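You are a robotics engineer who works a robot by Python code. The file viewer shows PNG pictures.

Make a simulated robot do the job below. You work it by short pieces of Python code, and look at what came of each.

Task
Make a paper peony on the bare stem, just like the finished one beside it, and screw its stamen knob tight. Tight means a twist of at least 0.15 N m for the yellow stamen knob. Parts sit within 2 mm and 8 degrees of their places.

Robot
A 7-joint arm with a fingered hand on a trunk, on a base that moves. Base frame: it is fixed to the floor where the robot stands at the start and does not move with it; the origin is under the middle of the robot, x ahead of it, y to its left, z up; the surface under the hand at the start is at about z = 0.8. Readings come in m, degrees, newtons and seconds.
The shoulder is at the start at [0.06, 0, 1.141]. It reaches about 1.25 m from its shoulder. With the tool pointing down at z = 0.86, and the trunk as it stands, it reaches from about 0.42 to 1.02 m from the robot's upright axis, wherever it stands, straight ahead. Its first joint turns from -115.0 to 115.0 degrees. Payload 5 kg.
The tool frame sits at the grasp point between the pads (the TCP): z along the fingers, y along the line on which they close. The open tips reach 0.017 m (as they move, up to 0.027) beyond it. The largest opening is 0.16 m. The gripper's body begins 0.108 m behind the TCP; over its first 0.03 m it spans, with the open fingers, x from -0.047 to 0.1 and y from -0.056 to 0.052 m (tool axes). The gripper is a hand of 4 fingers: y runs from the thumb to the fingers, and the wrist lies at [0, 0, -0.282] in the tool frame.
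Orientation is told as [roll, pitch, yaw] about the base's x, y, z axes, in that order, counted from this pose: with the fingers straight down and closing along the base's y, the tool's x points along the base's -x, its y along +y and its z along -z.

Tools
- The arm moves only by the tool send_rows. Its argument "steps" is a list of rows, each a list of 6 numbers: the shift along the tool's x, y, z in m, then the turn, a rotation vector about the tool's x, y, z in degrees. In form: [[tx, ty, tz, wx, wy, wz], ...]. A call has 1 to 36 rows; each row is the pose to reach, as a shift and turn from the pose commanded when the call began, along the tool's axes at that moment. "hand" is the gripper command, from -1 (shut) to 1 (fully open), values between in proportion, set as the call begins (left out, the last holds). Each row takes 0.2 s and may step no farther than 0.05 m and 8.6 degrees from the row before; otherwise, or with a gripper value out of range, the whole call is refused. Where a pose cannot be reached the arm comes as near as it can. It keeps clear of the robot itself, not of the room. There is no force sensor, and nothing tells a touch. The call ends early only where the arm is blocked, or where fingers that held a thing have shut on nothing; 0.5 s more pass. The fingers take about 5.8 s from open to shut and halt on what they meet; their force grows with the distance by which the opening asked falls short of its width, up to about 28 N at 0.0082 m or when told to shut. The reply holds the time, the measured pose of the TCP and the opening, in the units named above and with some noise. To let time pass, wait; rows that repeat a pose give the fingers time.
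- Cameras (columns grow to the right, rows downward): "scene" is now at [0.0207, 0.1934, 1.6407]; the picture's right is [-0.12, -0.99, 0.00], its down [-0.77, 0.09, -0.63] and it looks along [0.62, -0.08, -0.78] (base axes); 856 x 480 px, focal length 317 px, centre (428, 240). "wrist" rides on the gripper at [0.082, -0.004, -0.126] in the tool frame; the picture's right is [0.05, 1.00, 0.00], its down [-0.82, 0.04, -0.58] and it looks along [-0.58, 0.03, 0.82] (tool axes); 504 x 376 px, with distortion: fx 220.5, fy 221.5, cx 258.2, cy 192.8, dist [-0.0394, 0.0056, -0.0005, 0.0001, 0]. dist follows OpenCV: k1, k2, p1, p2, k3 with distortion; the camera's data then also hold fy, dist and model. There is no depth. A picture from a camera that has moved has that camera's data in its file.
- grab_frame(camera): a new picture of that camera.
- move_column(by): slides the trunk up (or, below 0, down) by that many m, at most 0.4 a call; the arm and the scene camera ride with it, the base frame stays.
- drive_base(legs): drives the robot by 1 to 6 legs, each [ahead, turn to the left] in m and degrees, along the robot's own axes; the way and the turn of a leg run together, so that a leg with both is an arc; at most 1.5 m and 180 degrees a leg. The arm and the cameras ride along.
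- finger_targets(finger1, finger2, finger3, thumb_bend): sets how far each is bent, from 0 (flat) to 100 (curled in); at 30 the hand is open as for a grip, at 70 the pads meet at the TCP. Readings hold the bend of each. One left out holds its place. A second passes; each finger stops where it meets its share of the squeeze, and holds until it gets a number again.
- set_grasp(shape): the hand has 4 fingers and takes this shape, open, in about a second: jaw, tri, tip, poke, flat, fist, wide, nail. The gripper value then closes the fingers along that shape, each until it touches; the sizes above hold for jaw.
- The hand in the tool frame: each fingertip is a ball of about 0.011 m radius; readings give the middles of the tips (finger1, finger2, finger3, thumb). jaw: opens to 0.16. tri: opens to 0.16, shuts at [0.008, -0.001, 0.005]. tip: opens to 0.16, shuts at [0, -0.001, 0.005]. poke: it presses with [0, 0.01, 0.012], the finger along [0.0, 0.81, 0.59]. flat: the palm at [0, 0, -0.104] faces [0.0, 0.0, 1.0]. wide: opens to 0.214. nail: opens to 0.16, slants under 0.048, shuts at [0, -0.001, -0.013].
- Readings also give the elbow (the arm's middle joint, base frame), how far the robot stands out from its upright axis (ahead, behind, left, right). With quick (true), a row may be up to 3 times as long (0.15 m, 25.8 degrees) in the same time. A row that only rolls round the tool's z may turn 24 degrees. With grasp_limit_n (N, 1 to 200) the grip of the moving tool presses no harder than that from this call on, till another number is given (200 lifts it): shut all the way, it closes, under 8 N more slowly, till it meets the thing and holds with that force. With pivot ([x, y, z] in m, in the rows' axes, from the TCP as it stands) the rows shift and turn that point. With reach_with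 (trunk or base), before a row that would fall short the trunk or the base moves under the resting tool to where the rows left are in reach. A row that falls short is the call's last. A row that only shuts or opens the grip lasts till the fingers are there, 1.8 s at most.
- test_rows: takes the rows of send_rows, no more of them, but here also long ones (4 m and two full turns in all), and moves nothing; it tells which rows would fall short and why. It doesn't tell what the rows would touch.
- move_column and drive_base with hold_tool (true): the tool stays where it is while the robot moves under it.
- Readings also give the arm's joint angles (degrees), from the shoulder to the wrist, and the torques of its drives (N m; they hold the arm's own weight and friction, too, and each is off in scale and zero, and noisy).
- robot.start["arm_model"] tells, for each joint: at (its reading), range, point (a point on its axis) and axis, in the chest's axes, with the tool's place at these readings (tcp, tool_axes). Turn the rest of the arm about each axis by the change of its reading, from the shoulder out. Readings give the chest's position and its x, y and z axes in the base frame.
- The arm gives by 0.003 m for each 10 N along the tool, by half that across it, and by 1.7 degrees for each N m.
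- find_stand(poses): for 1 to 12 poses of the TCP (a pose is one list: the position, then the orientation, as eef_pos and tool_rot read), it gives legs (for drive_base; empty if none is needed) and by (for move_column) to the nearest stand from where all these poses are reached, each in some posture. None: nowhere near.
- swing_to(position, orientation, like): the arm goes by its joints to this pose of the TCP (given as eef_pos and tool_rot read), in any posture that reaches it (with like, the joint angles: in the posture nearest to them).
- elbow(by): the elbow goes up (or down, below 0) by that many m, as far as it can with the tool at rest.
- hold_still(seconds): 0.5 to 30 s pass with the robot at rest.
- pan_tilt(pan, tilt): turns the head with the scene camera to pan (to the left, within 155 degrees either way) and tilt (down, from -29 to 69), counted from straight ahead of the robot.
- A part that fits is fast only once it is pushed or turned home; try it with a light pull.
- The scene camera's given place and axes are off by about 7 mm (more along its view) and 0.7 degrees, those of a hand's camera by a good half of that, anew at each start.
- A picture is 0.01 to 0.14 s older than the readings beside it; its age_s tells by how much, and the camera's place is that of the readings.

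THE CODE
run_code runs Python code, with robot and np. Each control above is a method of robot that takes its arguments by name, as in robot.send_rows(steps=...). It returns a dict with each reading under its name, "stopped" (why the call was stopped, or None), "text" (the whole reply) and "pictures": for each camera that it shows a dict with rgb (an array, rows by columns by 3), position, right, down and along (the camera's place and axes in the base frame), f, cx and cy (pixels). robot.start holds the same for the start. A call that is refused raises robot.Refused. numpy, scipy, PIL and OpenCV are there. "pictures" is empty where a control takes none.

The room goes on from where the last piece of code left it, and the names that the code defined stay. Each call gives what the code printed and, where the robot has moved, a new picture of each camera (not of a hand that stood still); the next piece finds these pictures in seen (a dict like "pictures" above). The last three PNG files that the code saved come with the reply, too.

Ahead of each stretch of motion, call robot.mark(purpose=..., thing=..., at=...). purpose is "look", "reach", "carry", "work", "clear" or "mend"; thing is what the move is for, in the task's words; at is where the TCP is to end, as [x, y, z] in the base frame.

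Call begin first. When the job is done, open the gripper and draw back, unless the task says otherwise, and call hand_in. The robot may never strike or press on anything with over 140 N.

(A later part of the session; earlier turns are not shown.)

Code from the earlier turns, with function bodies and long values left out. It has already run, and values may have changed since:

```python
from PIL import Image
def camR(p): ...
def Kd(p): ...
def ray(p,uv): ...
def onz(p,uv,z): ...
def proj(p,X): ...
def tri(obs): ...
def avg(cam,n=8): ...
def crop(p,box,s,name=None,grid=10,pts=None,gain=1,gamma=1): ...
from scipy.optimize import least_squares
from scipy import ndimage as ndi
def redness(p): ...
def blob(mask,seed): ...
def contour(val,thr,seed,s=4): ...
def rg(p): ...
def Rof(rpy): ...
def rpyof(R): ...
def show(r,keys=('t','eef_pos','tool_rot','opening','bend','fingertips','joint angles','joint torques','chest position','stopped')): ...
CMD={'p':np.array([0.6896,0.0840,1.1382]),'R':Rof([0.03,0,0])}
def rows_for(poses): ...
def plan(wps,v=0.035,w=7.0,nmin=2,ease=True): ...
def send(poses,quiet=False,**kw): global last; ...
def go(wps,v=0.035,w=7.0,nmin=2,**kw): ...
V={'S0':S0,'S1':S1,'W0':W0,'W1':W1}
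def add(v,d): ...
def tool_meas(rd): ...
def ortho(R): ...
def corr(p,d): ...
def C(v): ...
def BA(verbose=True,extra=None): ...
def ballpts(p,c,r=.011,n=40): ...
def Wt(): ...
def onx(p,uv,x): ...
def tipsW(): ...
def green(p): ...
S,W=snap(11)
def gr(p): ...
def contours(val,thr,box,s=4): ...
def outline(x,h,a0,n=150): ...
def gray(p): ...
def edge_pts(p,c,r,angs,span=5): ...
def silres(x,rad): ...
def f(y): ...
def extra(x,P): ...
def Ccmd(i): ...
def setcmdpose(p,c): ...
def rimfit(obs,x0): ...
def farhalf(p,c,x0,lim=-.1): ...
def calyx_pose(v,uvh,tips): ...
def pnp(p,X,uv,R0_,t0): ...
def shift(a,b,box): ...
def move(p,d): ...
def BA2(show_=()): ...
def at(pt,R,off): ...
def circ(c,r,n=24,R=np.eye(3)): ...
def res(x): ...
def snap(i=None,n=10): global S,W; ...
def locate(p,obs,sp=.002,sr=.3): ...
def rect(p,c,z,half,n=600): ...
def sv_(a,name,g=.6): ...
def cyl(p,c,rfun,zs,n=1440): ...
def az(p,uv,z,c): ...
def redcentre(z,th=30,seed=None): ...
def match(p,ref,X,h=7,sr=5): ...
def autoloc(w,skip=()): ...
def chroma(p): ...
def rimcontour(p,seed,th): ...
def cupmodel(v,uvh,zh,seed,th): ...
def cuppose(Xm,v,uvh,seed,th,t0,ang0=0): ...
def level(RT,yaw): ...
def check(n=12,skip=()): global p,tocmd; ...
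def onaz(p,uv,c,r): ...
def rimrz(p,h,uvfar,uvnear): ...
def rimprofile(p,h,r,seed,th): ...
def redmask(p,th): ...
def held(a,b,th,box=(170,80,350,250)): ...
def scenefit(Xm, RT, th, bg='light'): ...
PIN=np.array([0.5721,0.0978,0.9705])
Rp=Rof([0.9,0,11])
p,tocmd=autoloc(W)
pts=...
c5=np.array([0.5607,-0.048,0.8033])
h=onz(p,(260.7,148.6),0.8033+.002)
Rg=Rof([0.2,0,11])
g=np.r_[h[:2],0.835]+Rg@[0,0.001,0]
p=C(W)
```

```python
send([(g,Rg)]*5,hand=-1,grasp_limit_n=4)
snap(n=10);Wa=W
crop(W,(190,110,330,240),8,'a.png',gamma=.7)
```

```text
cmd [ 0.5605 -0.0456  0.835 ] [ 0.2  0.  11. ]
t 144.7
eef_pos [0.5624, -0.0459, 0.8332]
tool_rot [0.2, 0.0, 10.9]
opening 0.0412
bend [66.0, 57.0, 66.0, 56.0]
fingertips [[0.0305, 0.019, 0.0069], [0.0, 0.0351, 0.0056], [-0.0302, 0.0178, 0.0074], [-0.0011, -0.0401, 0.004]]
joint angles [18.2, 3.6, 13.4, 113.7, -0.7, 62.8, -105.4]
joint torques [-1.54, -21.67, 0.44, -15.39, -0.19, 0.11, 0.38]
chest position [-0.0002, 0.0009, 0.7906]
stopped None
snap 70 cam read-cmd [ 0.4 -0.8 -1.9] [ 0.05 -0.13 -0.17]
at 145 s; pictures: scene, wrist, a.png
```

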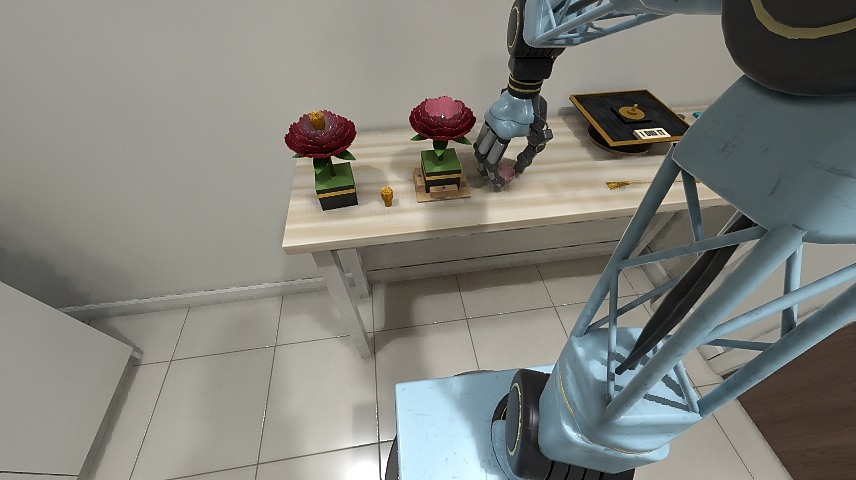

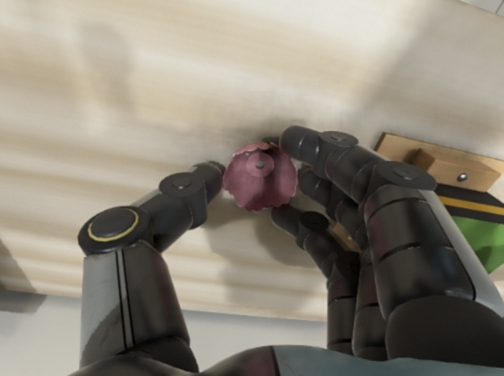

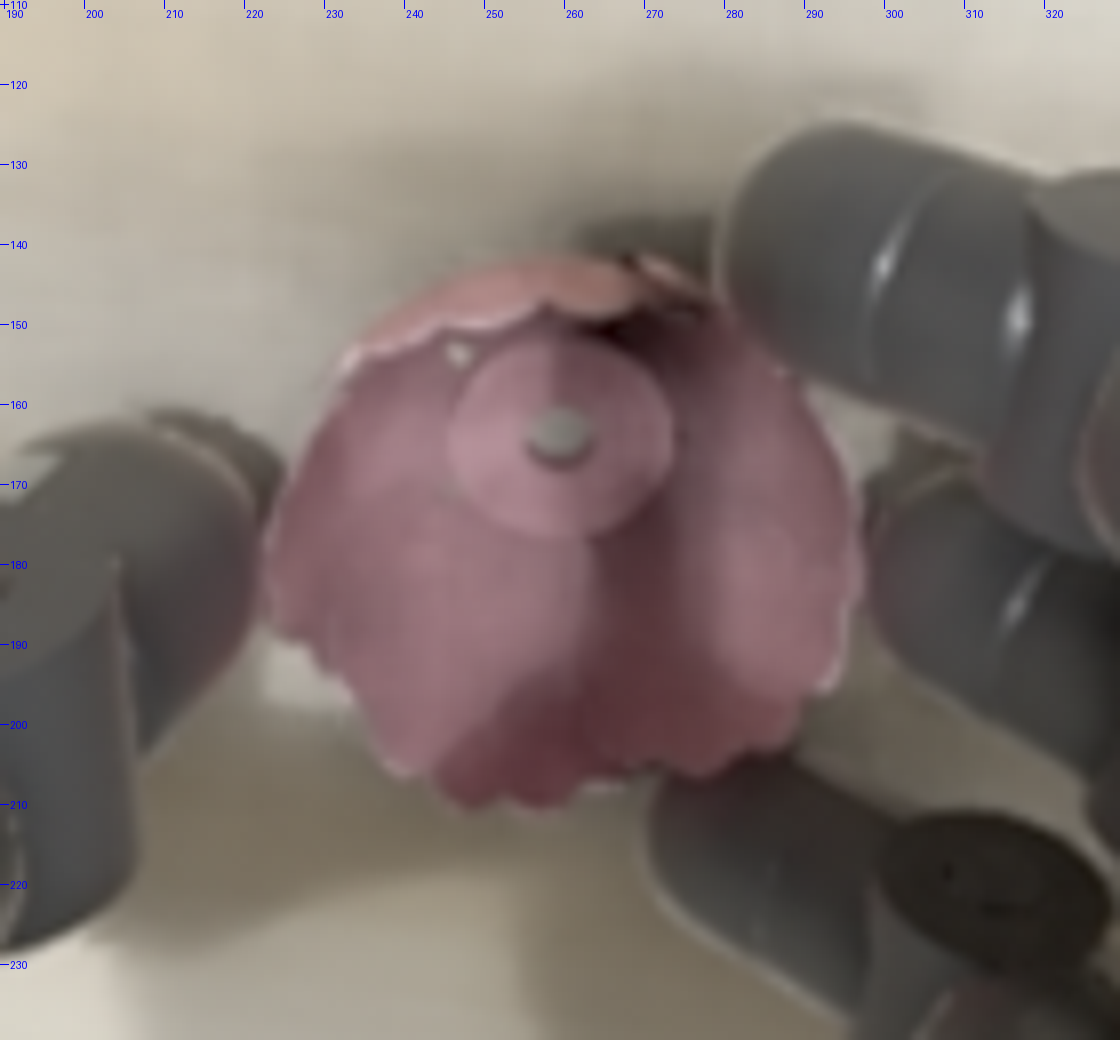

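```python
robot.mark(purpose='carry',thing='fifth petal cup (pale pink)',at=[0.572,0.099,1.005])
go([(g+[0,0,.025],Rg)],v=0.012)
snap(n=12);print('held',held(Wa,W,22,(215,135,305,215)))
crop(W,(190,110,330,240),8,'a.png',gamma=.7)
a=crop(V['W69'],(240,144,280,184),18,None,grid=5,gamma=.6);b=crop(W,(240,144,280,184),18,None,grid=5,gamma=.6)
Image.fromarray(np.hstack([a,b])).save('b.png')
```

```text
cmd [ 0.5605 -0.0456  0.86  ] [ 0.2  0.  11. ]
t 145.8
eef_pos [0.5609, -0.0458, 0.8583]
tool_rot [0.2, 0.0, 10.9]
opening 0.0412
bend [66.0, 57.0, 66.0, 56.0]
fingertips [[0.0305, 0.019, 0.0069], [0.0, 0.0351, 0.0056], [-0.0302, 0.0178, 0.0074], [-0.0011, -0.0401, 0.004]]
joint angles [18.2, 2.5, 13.2, 111.6, -0.4, 65.9, -105.7]
joint torques [-1.36, -20.44, 0.44, -15.82, -0.24, 0.21, 0.38]
chest position [-0.0002, 0.0009, 0.7906]
stopped None
snap 71 cam read-cmd [ 1.  -0.4 -1.3] [-0.06 -0.05 -0.13]
held 0.9692565679150363
at 146 s; pictures: scene, wrist, a.png, b.png
```

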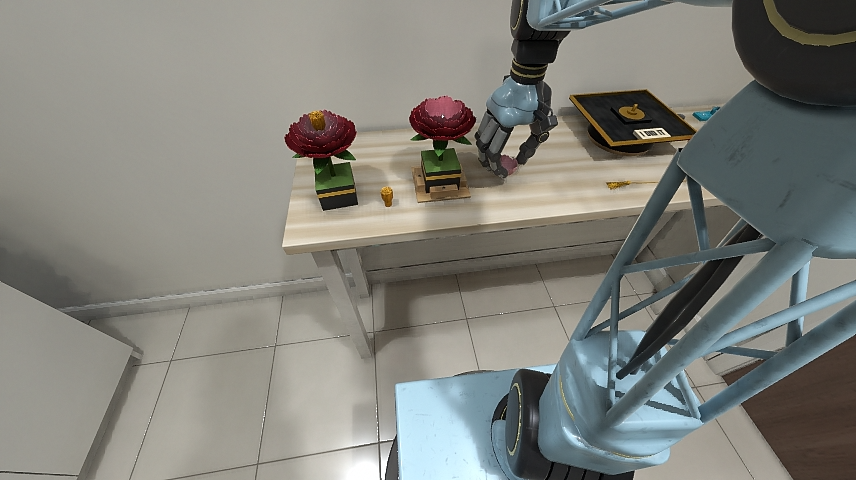

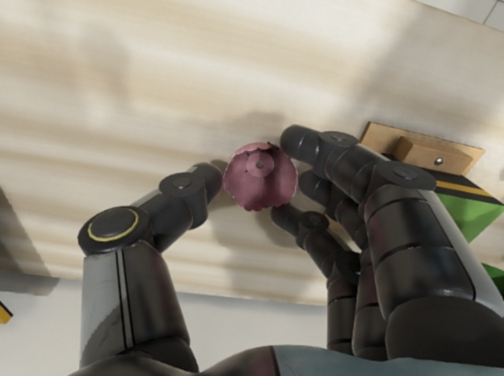

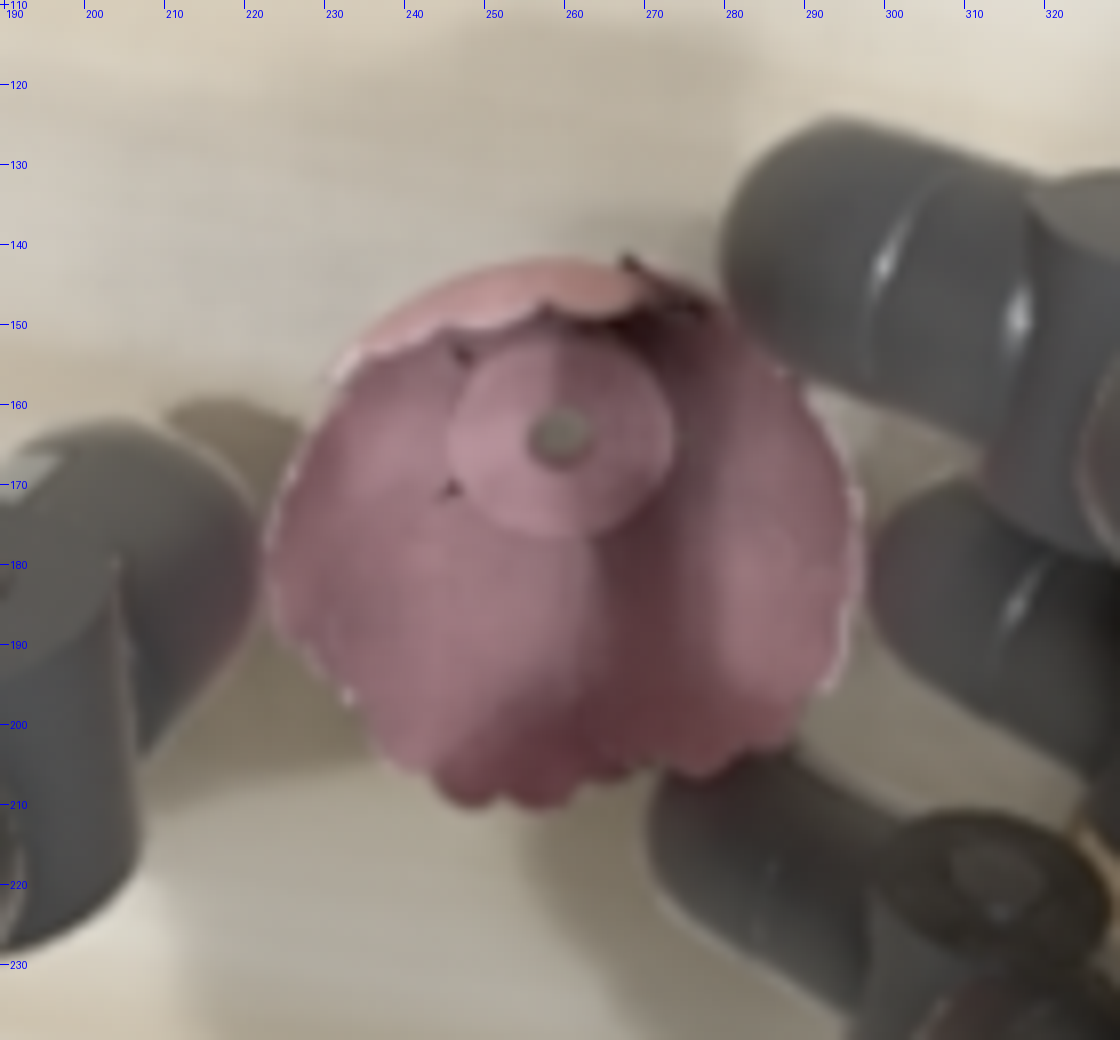

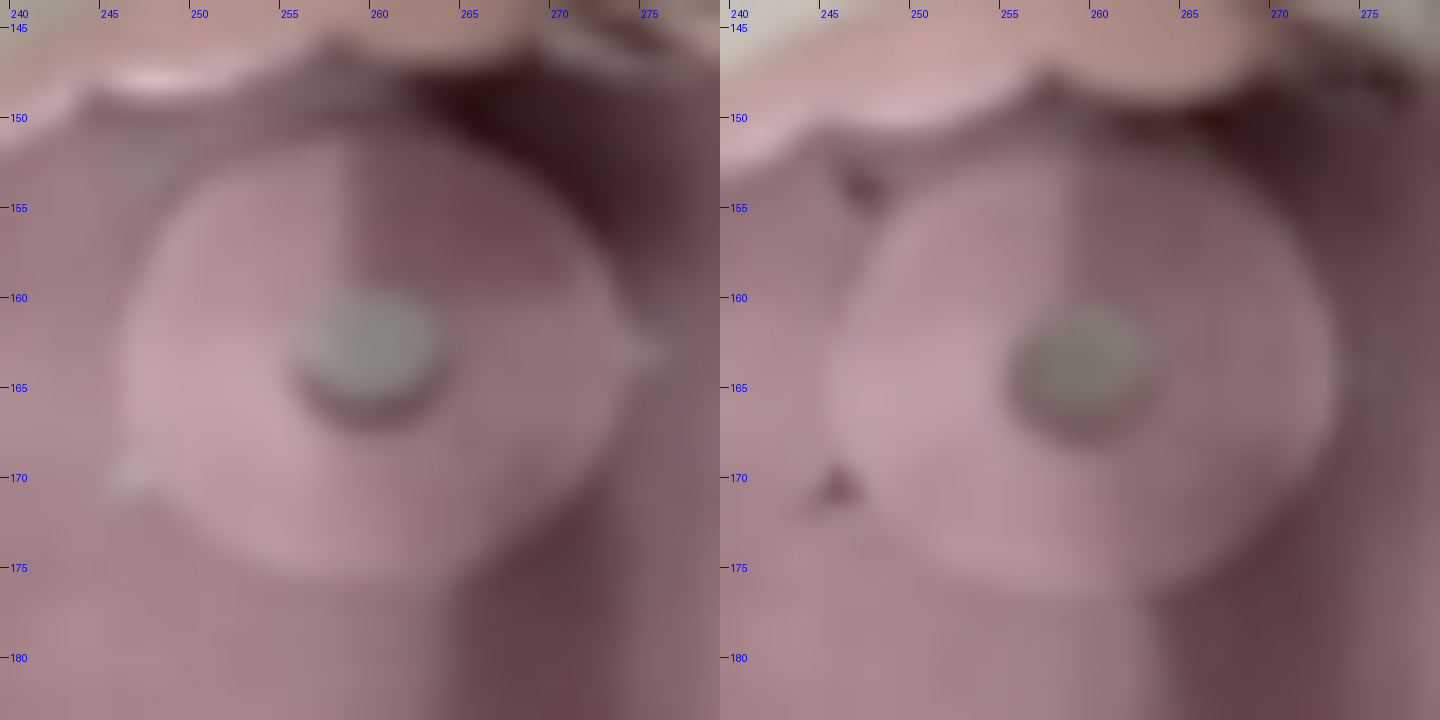

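```python
def hubfit(v,uv,z,r0=.011,sel=None):
    wt=Wt();h=onz(wt,uv,z);a=np.linspace(0,2*np.pi,120,endpoint=False);rs=np.arange(r0-.002,r0+.002,.00005)
    X=h+np.stack([rs[None]*np.cos(a)[:,None],rs[None]*np.sin(a)[:,None],0*rs[None]*a[:,None]],-1)
    q=proj(wt,X.reshape(-1,3)).reshape(len(a),len(rs),2);I=np.asarray(V[v]['rgb'],float).sum(2)
    gI=ndi.map_coordinates(I,[q[...,1],q[...,0]],order=3);d=np.gradient(ndi.gaussian_filter1d(gI,4,axis=1),axis=1)
    k=d.argmin(1);w=-d.min(1);ok=(w>np.percentile(w,25))&(k>5)&(k<len(rs)-5)
    P=np.c_[rs[k]*np.cos(a),rs[k]*np.sin(a)][ok]
    s=least_squares(lambda x:(np.linalg.norm(P-x[:2],axis=1)-x[2])*1e4,[0,0,r0],x_scale=.001,loss='cauchy')
    return h+np.r_[s.x[:2],0],s.x[2],proj(wt,h+np.r_[s.x[:2],0])
for v in ['W61','W63','W64','W65','W66']: 
    a=hubfit(v,(259.3,162.2),.0338);print(v,a[0],round(a[1]*1e3,3),a[2])
for v in ['W69','W70','W71']: 
    a=hubfit(v,(259.5,164.4),.030);print(v,a[0],round(a[1]*1e3,3),a[2])
p67,_=autoloc(V['W67'])
for uv in [(261.3,137.3),(246,144),(245.6,159),(259,167.2),(273.6,146)]:
    q=onz(p67,uv,0.952)-PIN;print(np.degrees(np.arctan2(q[1],q[0]))%60)
```

```text
W61 [ 0.0003 -0.0004  0.0338] 10.918 [260.2793 162.1579]
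W63 [-0.0001 -0.0011  0.0338] 10.978 [259.3772 162.5031]
W64 [-0.0001 -0.0011  0.0338] 11.036 [259.4385 162.5377]
W65 [-0.0001 -0.0011  0.0338] 11.038 [259.4312 162.5649]
W66 [-0.0001 -0.0011  0.0338] 11.016 [259.4727 162.5637]
W69 [ 0.0008 -0.0006  0.03  ] 11.017 [260.2346 163.768 ]
W70 [ 0.0001 -0.001   0.03  ] 11.065 [259.6246 164.629 ]
W71 [ 0.0001 -0.001   0.03  ] 11.119 [259.617  164.6426]
autoloc ['brdNR', 'mbNR', 'brdNR', 'brdNL', 'mbNR', 'brdNR', 'brdNL', 'mbNR', 'mtNR', 'brdNR', 'brdNL', 'mbNR', 'mtNR'] [-0.21 -0.13 -2.35] [-0.19 -0.01 -0.1 ] rms px 0.2
7.78114272681475
8.876849094365511
9.938032474584148
11.831448627449138
10.036292632604841
at 146 s; pictures: none, as the robot has not moved
```

```python
hubT=onz(Wt(),(259.6,164.5),0.0296);print(hubT)
RT=Rg.T@Rof([0,0,11])
Rp=Rof([0.2,0,-20.3]);Wb=W
tgt=at(PIN+[0,0,.014+.002],Rp,hubT)
go([(np.array([0.561,-0.042,0.985]),Rg),(np.array([0.564,-0.005,1.040]),Rof([.2,0,1])),(np.array([0.571,0.080,1.040]),Rof([.2,0,-18])),tgt],v=0.03)
d=check();print('held',held(Wb,W,22,(235,150,285,200)))
```

```text
[ 0.0004 -0.001   0.0296]
cmd [0.5728 0.0985 1.0161] [  0.2   0.  -20.3]
t 148.7
eef_pos [0.5713, 0.0999, 1.0135]
tool_rot [0.3, 0.0, -20.2]
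opening 0.0412
bend [66.0, 57.0, 66.0, 56.0]
fingertips [[0.0305, 0.019, 0.0069], [0.0, 0.0351, 0.0056], [-0.0302, 0.0178, 0.0074], [-0.0001, -0.0386, 0.0044]]
joint angles [8.6, 1.8, 20.1, 92.8, -0.4, 85.4, -58.3]
joint torques [-2.18, -19.25, 0.99, -16.85, -0.28, 0.1, 0.35]
chest position [-0.0002, 0.0009, 0.7906]
stopped None
snap 72 cam read-cmd [-0.9  0.4 -0.9] [0.03 0.08 0.15]
autoloc ['brdNR', 'mbNR', 'mbFR', 'brdNR', 'brdNL', 'mbNR', 'mbFR', 'brdNR', 'brdNL', 'mbNR', 'brdNR', 'brdNL', 'mbNR', 'mtNR', 'mbFR'] [-0.67  1.11 -1.8 ] [0.07 0.01 0.04] rms px 0.28
pin-hub [  0.69  -1.38 -14.15]
held 0.8939333065488148
at 149 s; pictures: scene, wrist, a.png, b.png
```

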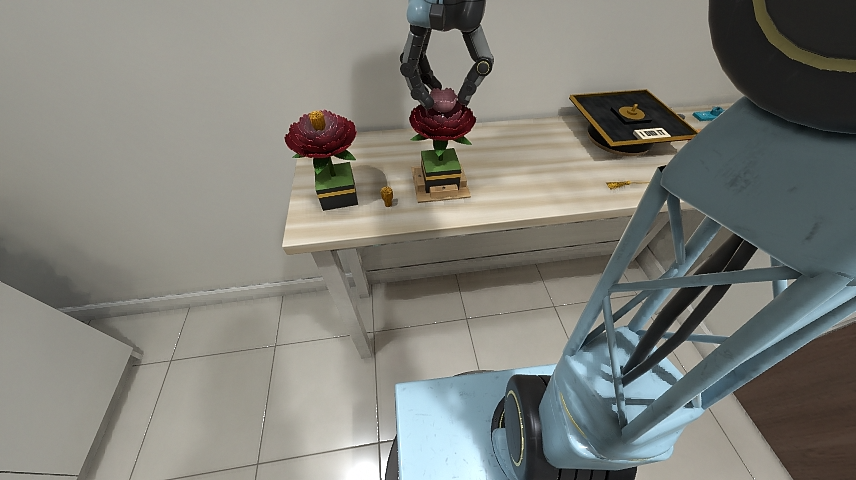

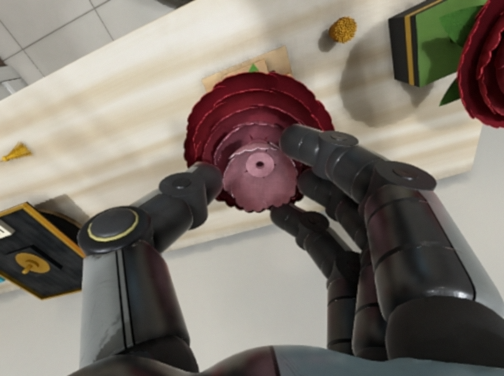

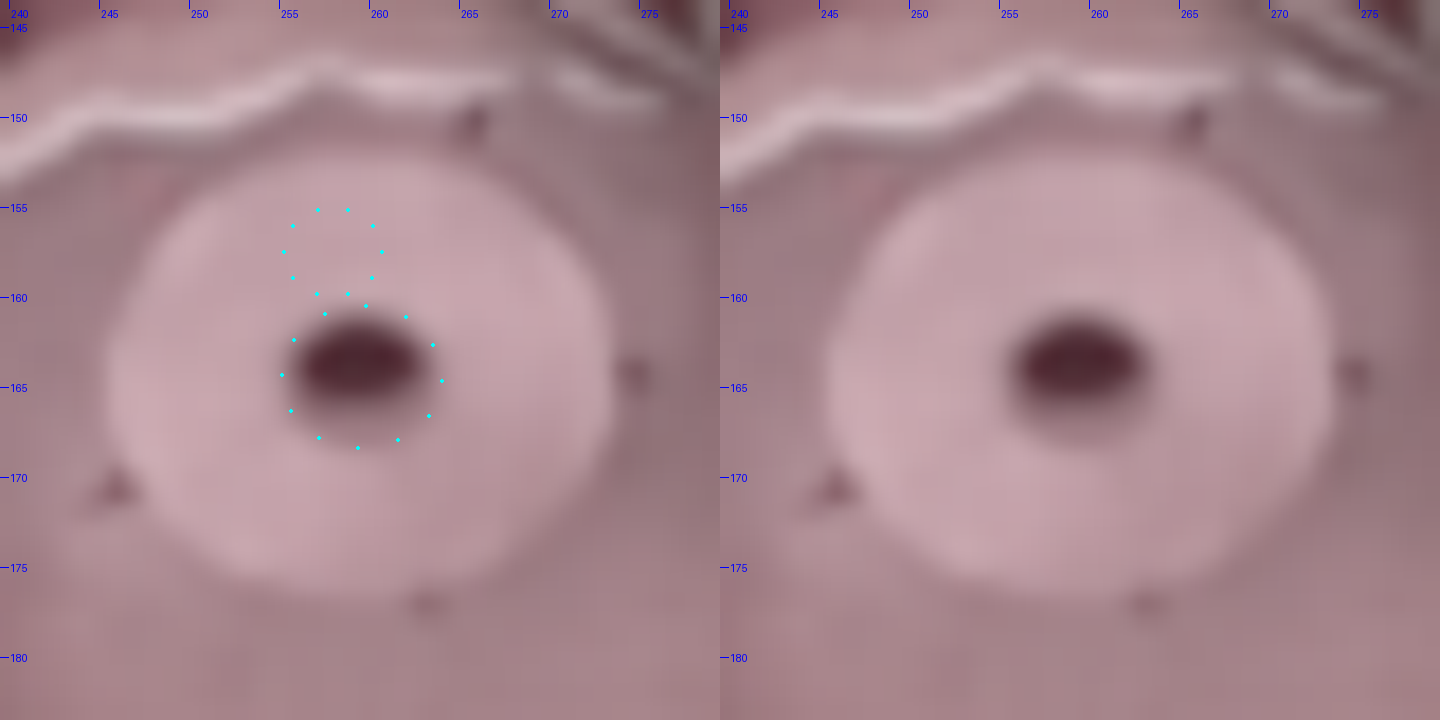

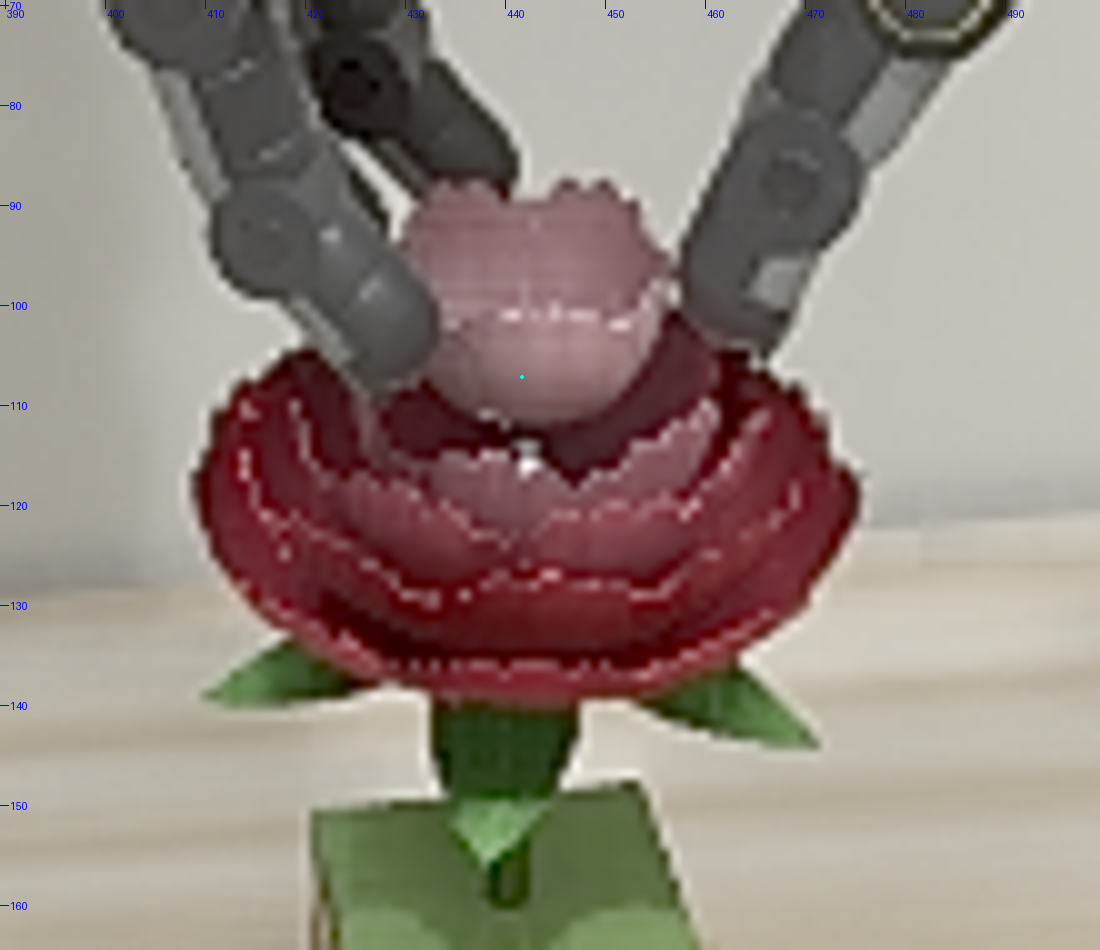

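```python
hubT=onz(Wt(),(259.45,164.6),0.0296)
go([(CMD['p']+[0.0004,-0.0008,-.009],Rp)],v=0.008)
d=check()
```

```text
cmd [0.5732 0.0977 1.0071] [  0.2   0.  -20.3]
t 149.5
eef_pos [0.5726, 0.0998, 1.008]
tool_rot [0.3, 0.0, -20.2]
opening 0.0402
bend [65.0, 57.0, 66.0, 57.0]
fingertips [[0.0298, 0.0195, 0.0071], [0.0, 0.0351, 0.0056], [-0.0291, 0.0184, 0.0063], [-0.0001, -0.0386, 0.0044]]
joint angles [8.6, 2.0, 20.0, 93.5, -0.5, 84.6, -58.3]
joint torques [-0.66, -17.96, -0.6, -14.66, -0.35, 0.17, 0.34]
chest position [-0.0003, 0.0009, 0.7907]
stopped None
snap 73 cam read-cmd [1.6 1.7 0.5] [0.02 0.05 0.19]
autoloc ['brdNR', 'mbNR', 'mbFR', 'brdNR', 'brdNL', 'mbNR', 'mbFR', 'brdNR', 'brdNL', 'mbNR', 'brdNR', 'brdNL', 'mbNR', 'mbFR'] [0.16 1.86 0.49] [ 0.06 -0.06 -0.  ] rms px 0.29
pin-hub [-0.78 -1.09 -7.55]
at 150 s; pictures: scene, wrist, a.png, b.png
```

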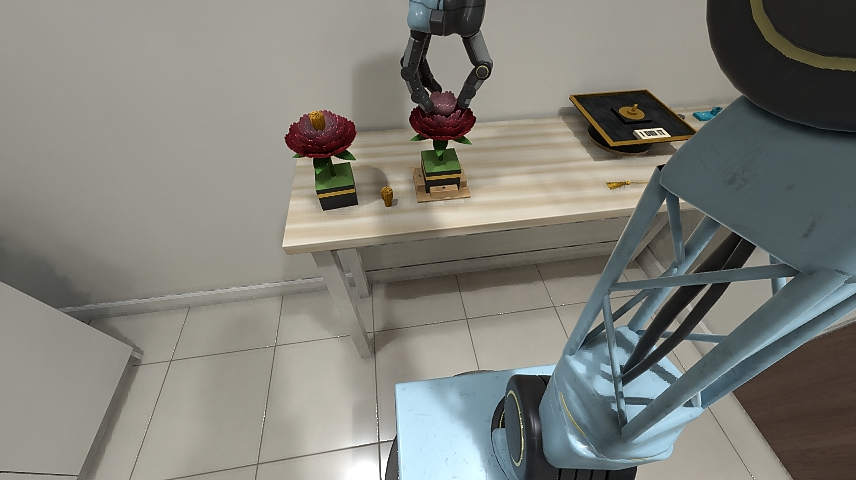

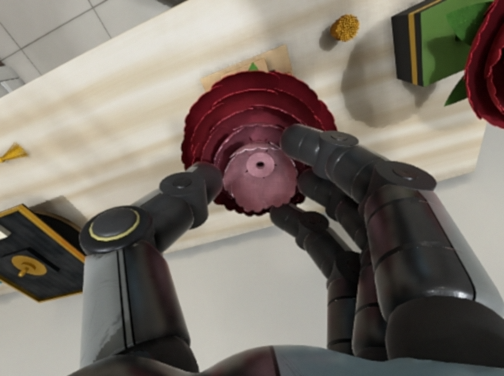

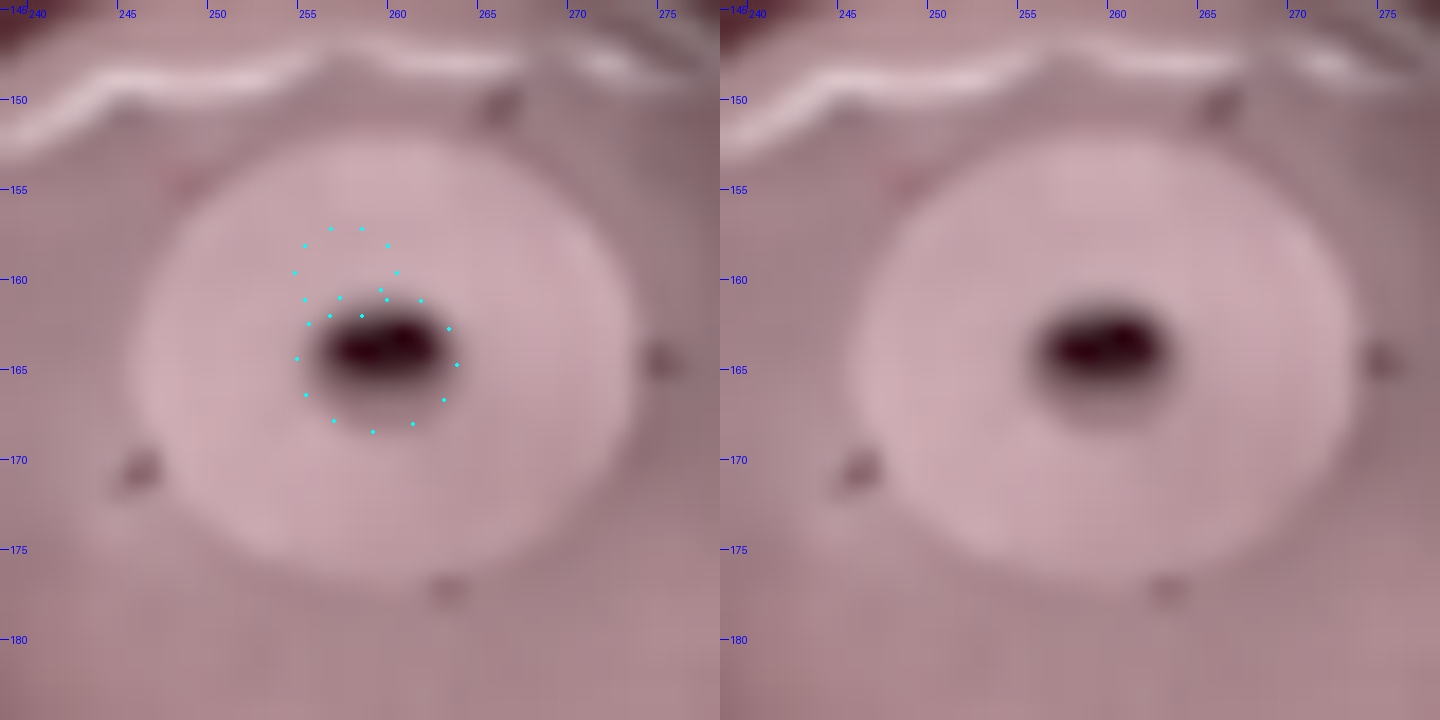

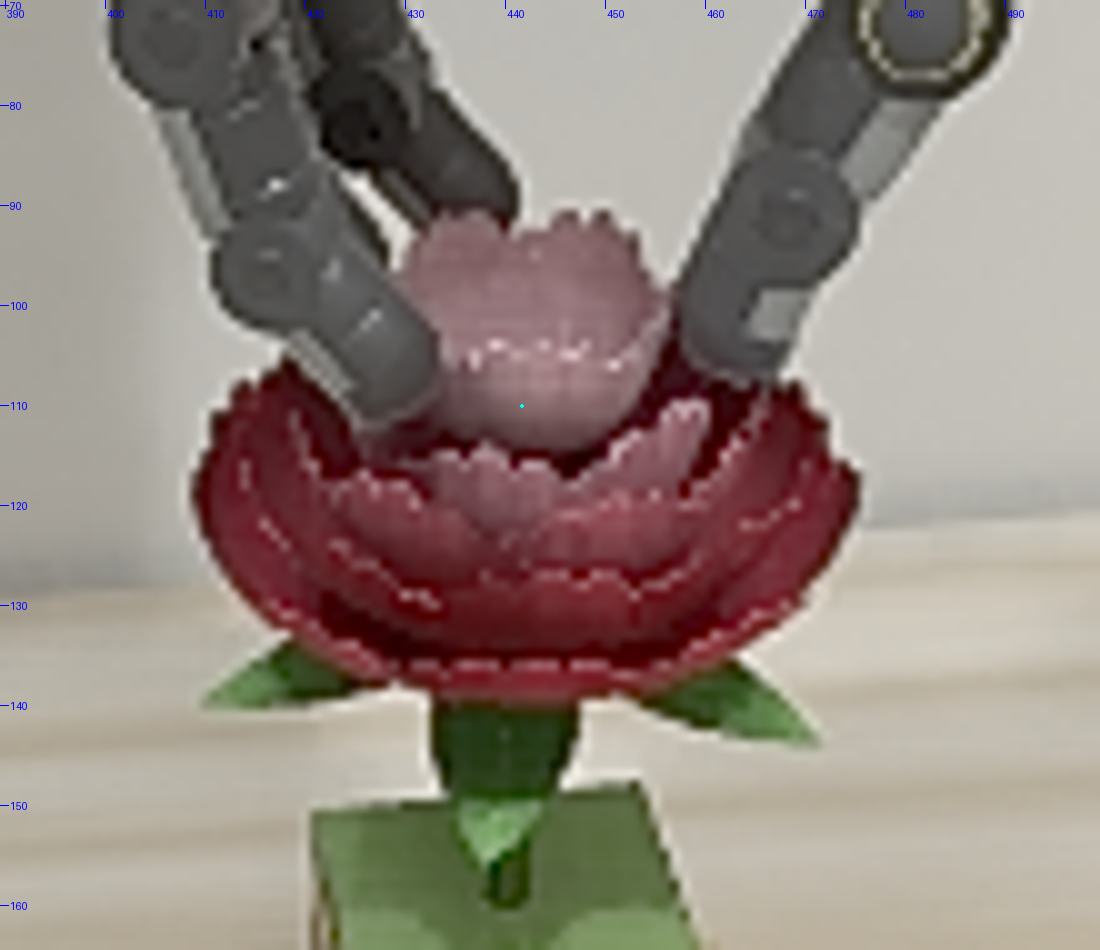

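```python
for v in ['W72','W73']: 
    a=hubfit(v,(259.5,164.6),.030);print(v,a[0],round(a[1]*1e3,3),a[2])
go([(CMD['p']+[0.0,-0.0005,.003],Rp)],v=0.004)
d=check(16)
a=hubfit('W74',(259.5,164.6),.030);print(a[0],round(a[1]*1e3,3),a[2])
ims=[crop(V[k],(405,85,480,145),8,None,gamma=.6) for k in ['S68','S72','S73','S74']]
Image.fromarray(np.vstack([np.hstack(ims[:2]),np.hstack(ims[2:])])).save('c.png')
```

```text
W72 [-0.0001 -0.0011  0.03  ] 11.085 [259.5257 164.8301]
W73 [-0.0002 -0.0007  0.03  ] 11.033 [259.9363 164.9159]
cmd [0.5732 0.0972 1.0101] [  0.2   0.  -20.3]
t 150.4
eef_pos [0.5738, 0.0976, 1.0084]
tool_rot [0.3, 0.1, -20.2]
opening 0.0402
bend [65.0, 57.0, 66.0, 57.0]
fingertips [[0.0298, 0.0195, 0.0071], [0.0, 0.0351, 0.0056], [-0.0291, 0.0184, 0.0063], [0.0002, -0.04, 0.004]]
joint angles [8.7, 1.9, 19.9, 93.3, -0.5, 84.8, -58.5]
joint torques [-2.25, -20.41, 0.97, -16.08, -0.29, 0.15, 0.45]
chest position [-0.0002, 0.0009, 0.7905]
stopped None
snap 74 cam read-cmd [ 1.6 -0.8 -1.4] [-0.04  0.06  0.13]
autoloc ['brdNR', 'mbNR', 'mbFR', 'brdNR', 'brdNL', 'mbNR', 'mbFR', 'brdNR', 'brdNL', 'mbNR', 'brdNR', 'brdNL', 'mbNR', 'mbFR'] [-0.12  0.35 -0.83] [ 0.01  0.   -0.04] rms px 0.23
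pin-hub [-0.3   1.12 -9.16]
[-0.0002 -0.0008  0.03  ] 11.051 [259.9081 164.9597]
at 150 s; pictures: scene, wrist, a.png, b.png, c.png
```

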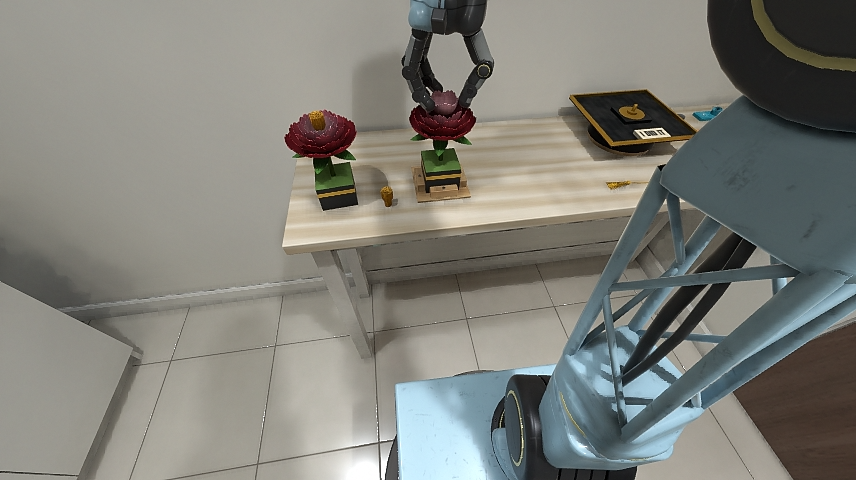

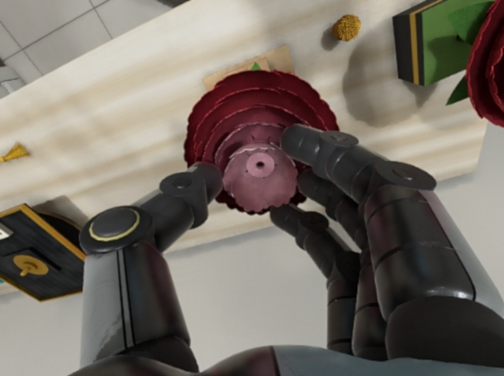

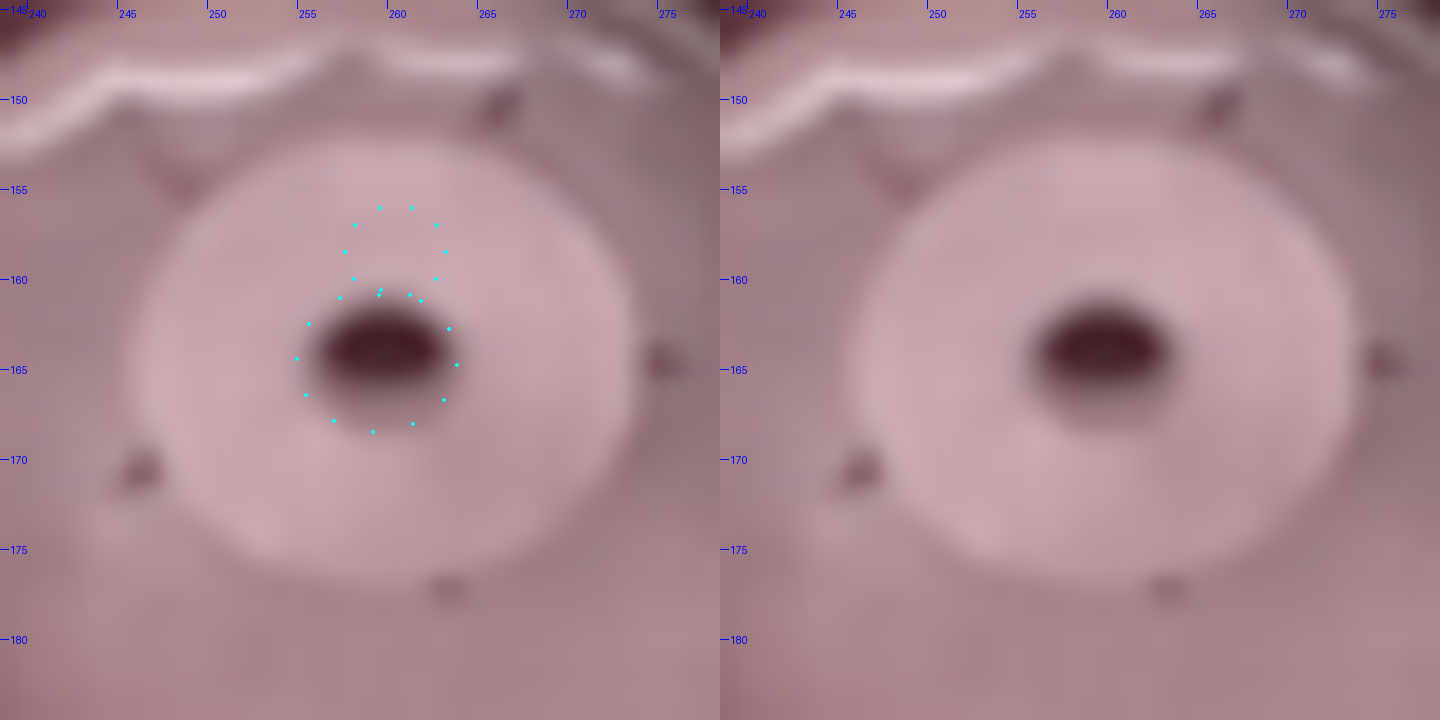

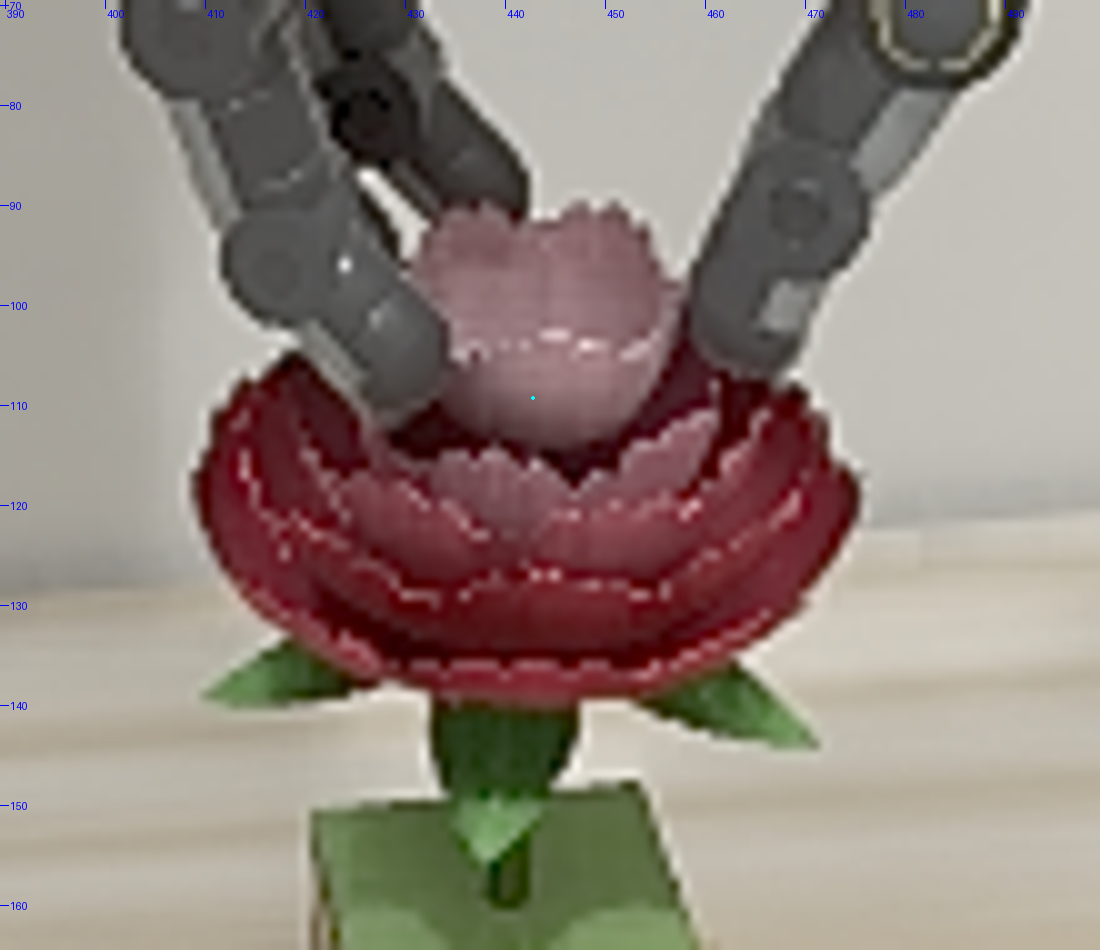

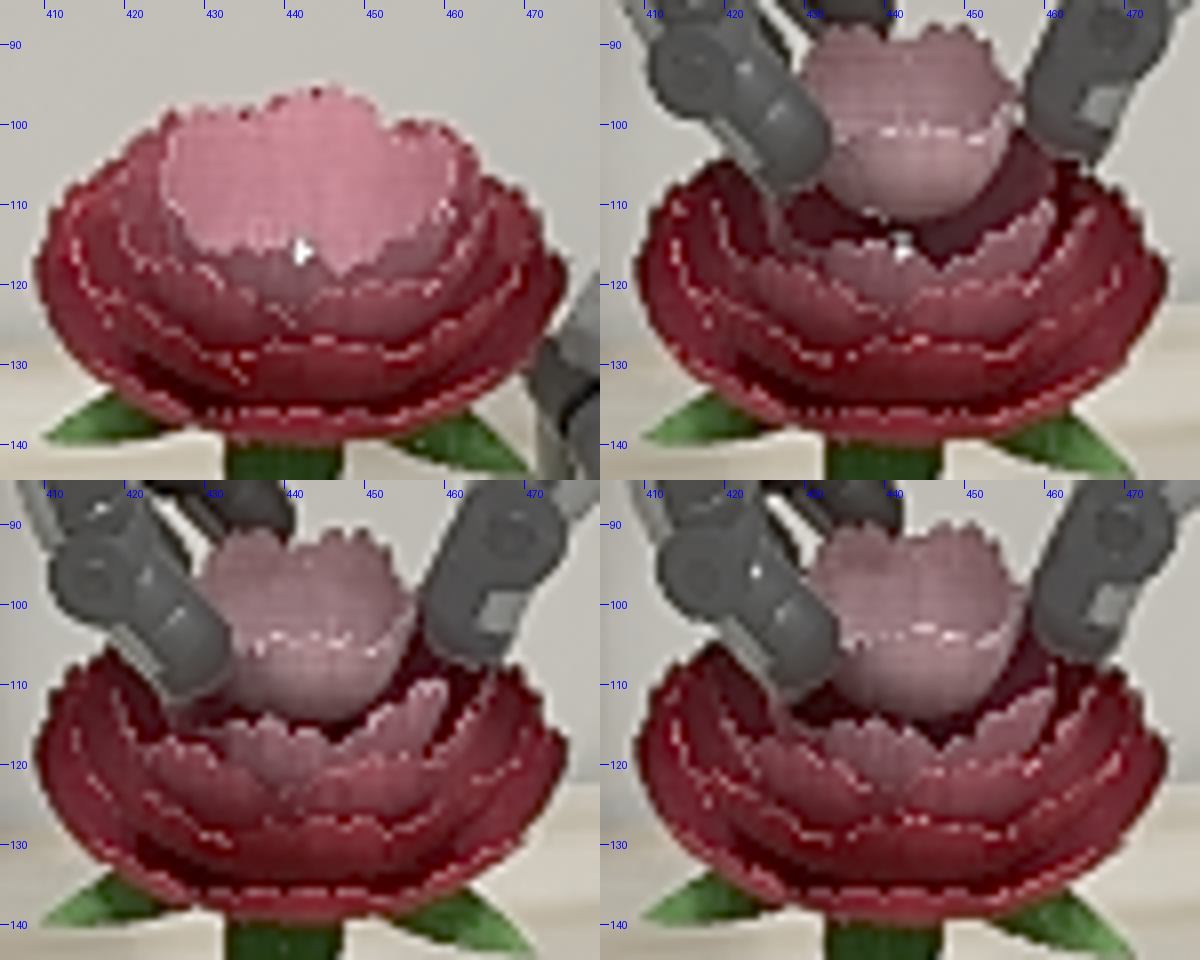

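```python
hubT=onz(Wt(),(259.85,164.7),0.0297)
print('now',np.round((tocmd(PIN)-(CMD['p']+CMD['R']@hubT))*1e3,2))
send([(CMD['p']+[-0.0003,0.00025,-.0006],Rp)])
d=check(16)
a=hubfit('W75',(259.5,164.6),.030);print(a[0],round(a[1]*1e3,3),a[2])
print('tool frame',Rp.T@d*1e3)
```

```text
now [-0.53  0.86 -9.07]
cmd [0.5729 0.0975 1.0095] [  0.2   0.  -20.3]
t 150.7
eef_pos [0.5738, 0.0977, 1.0084]
tool_rot [0.2, 0.1, -20.2]
opening 0.0402
bend [65.0, 57.0, 66.0, 57.0]
fingertips [[0.0298, 0.0195, 0.0071], [0.0, 0.0351, 0.0056], [-0.0291, 0.0184, 0.0063], [0.0002, -0.04, 0.004]]
joint angles [8.6, 1.9, 19.9, 93.3, -0.5, 84.8, -58.4]
joint torques [-1.4, -20.1, 0.49, -16.87, -0.27, 0.11, 0.32]
chest position [-0.0002, 0.0009, 0.7906]
stopped None
snap 75 cam read-cmd [ 1.9 -0.9 -0.9] [-0.09  0.06  0.14]
autoloc ['brdNR', 'mbNR', 'mbFR', 'brdNR', 'brdNL', 'mbNR', 'mbFR', 'brdNR', 'brdNL', 'mbNR', 'brdNR', 'brdNL', 'mbNR', 'mbFR'] [ 0.01  0.11 -0.31] [-0.03 -0.01 -0.02] rms px 0.22
pin-hub [-0.41  0.93 -9.01]
[-0.0002 -0.0008  0.03  ] 11.051 [259.9177 164.9769]
tool frame [0.7037 0.6995 9.017 ]
at 151 s; pictures: scene, wrist, a.png, b.png
```

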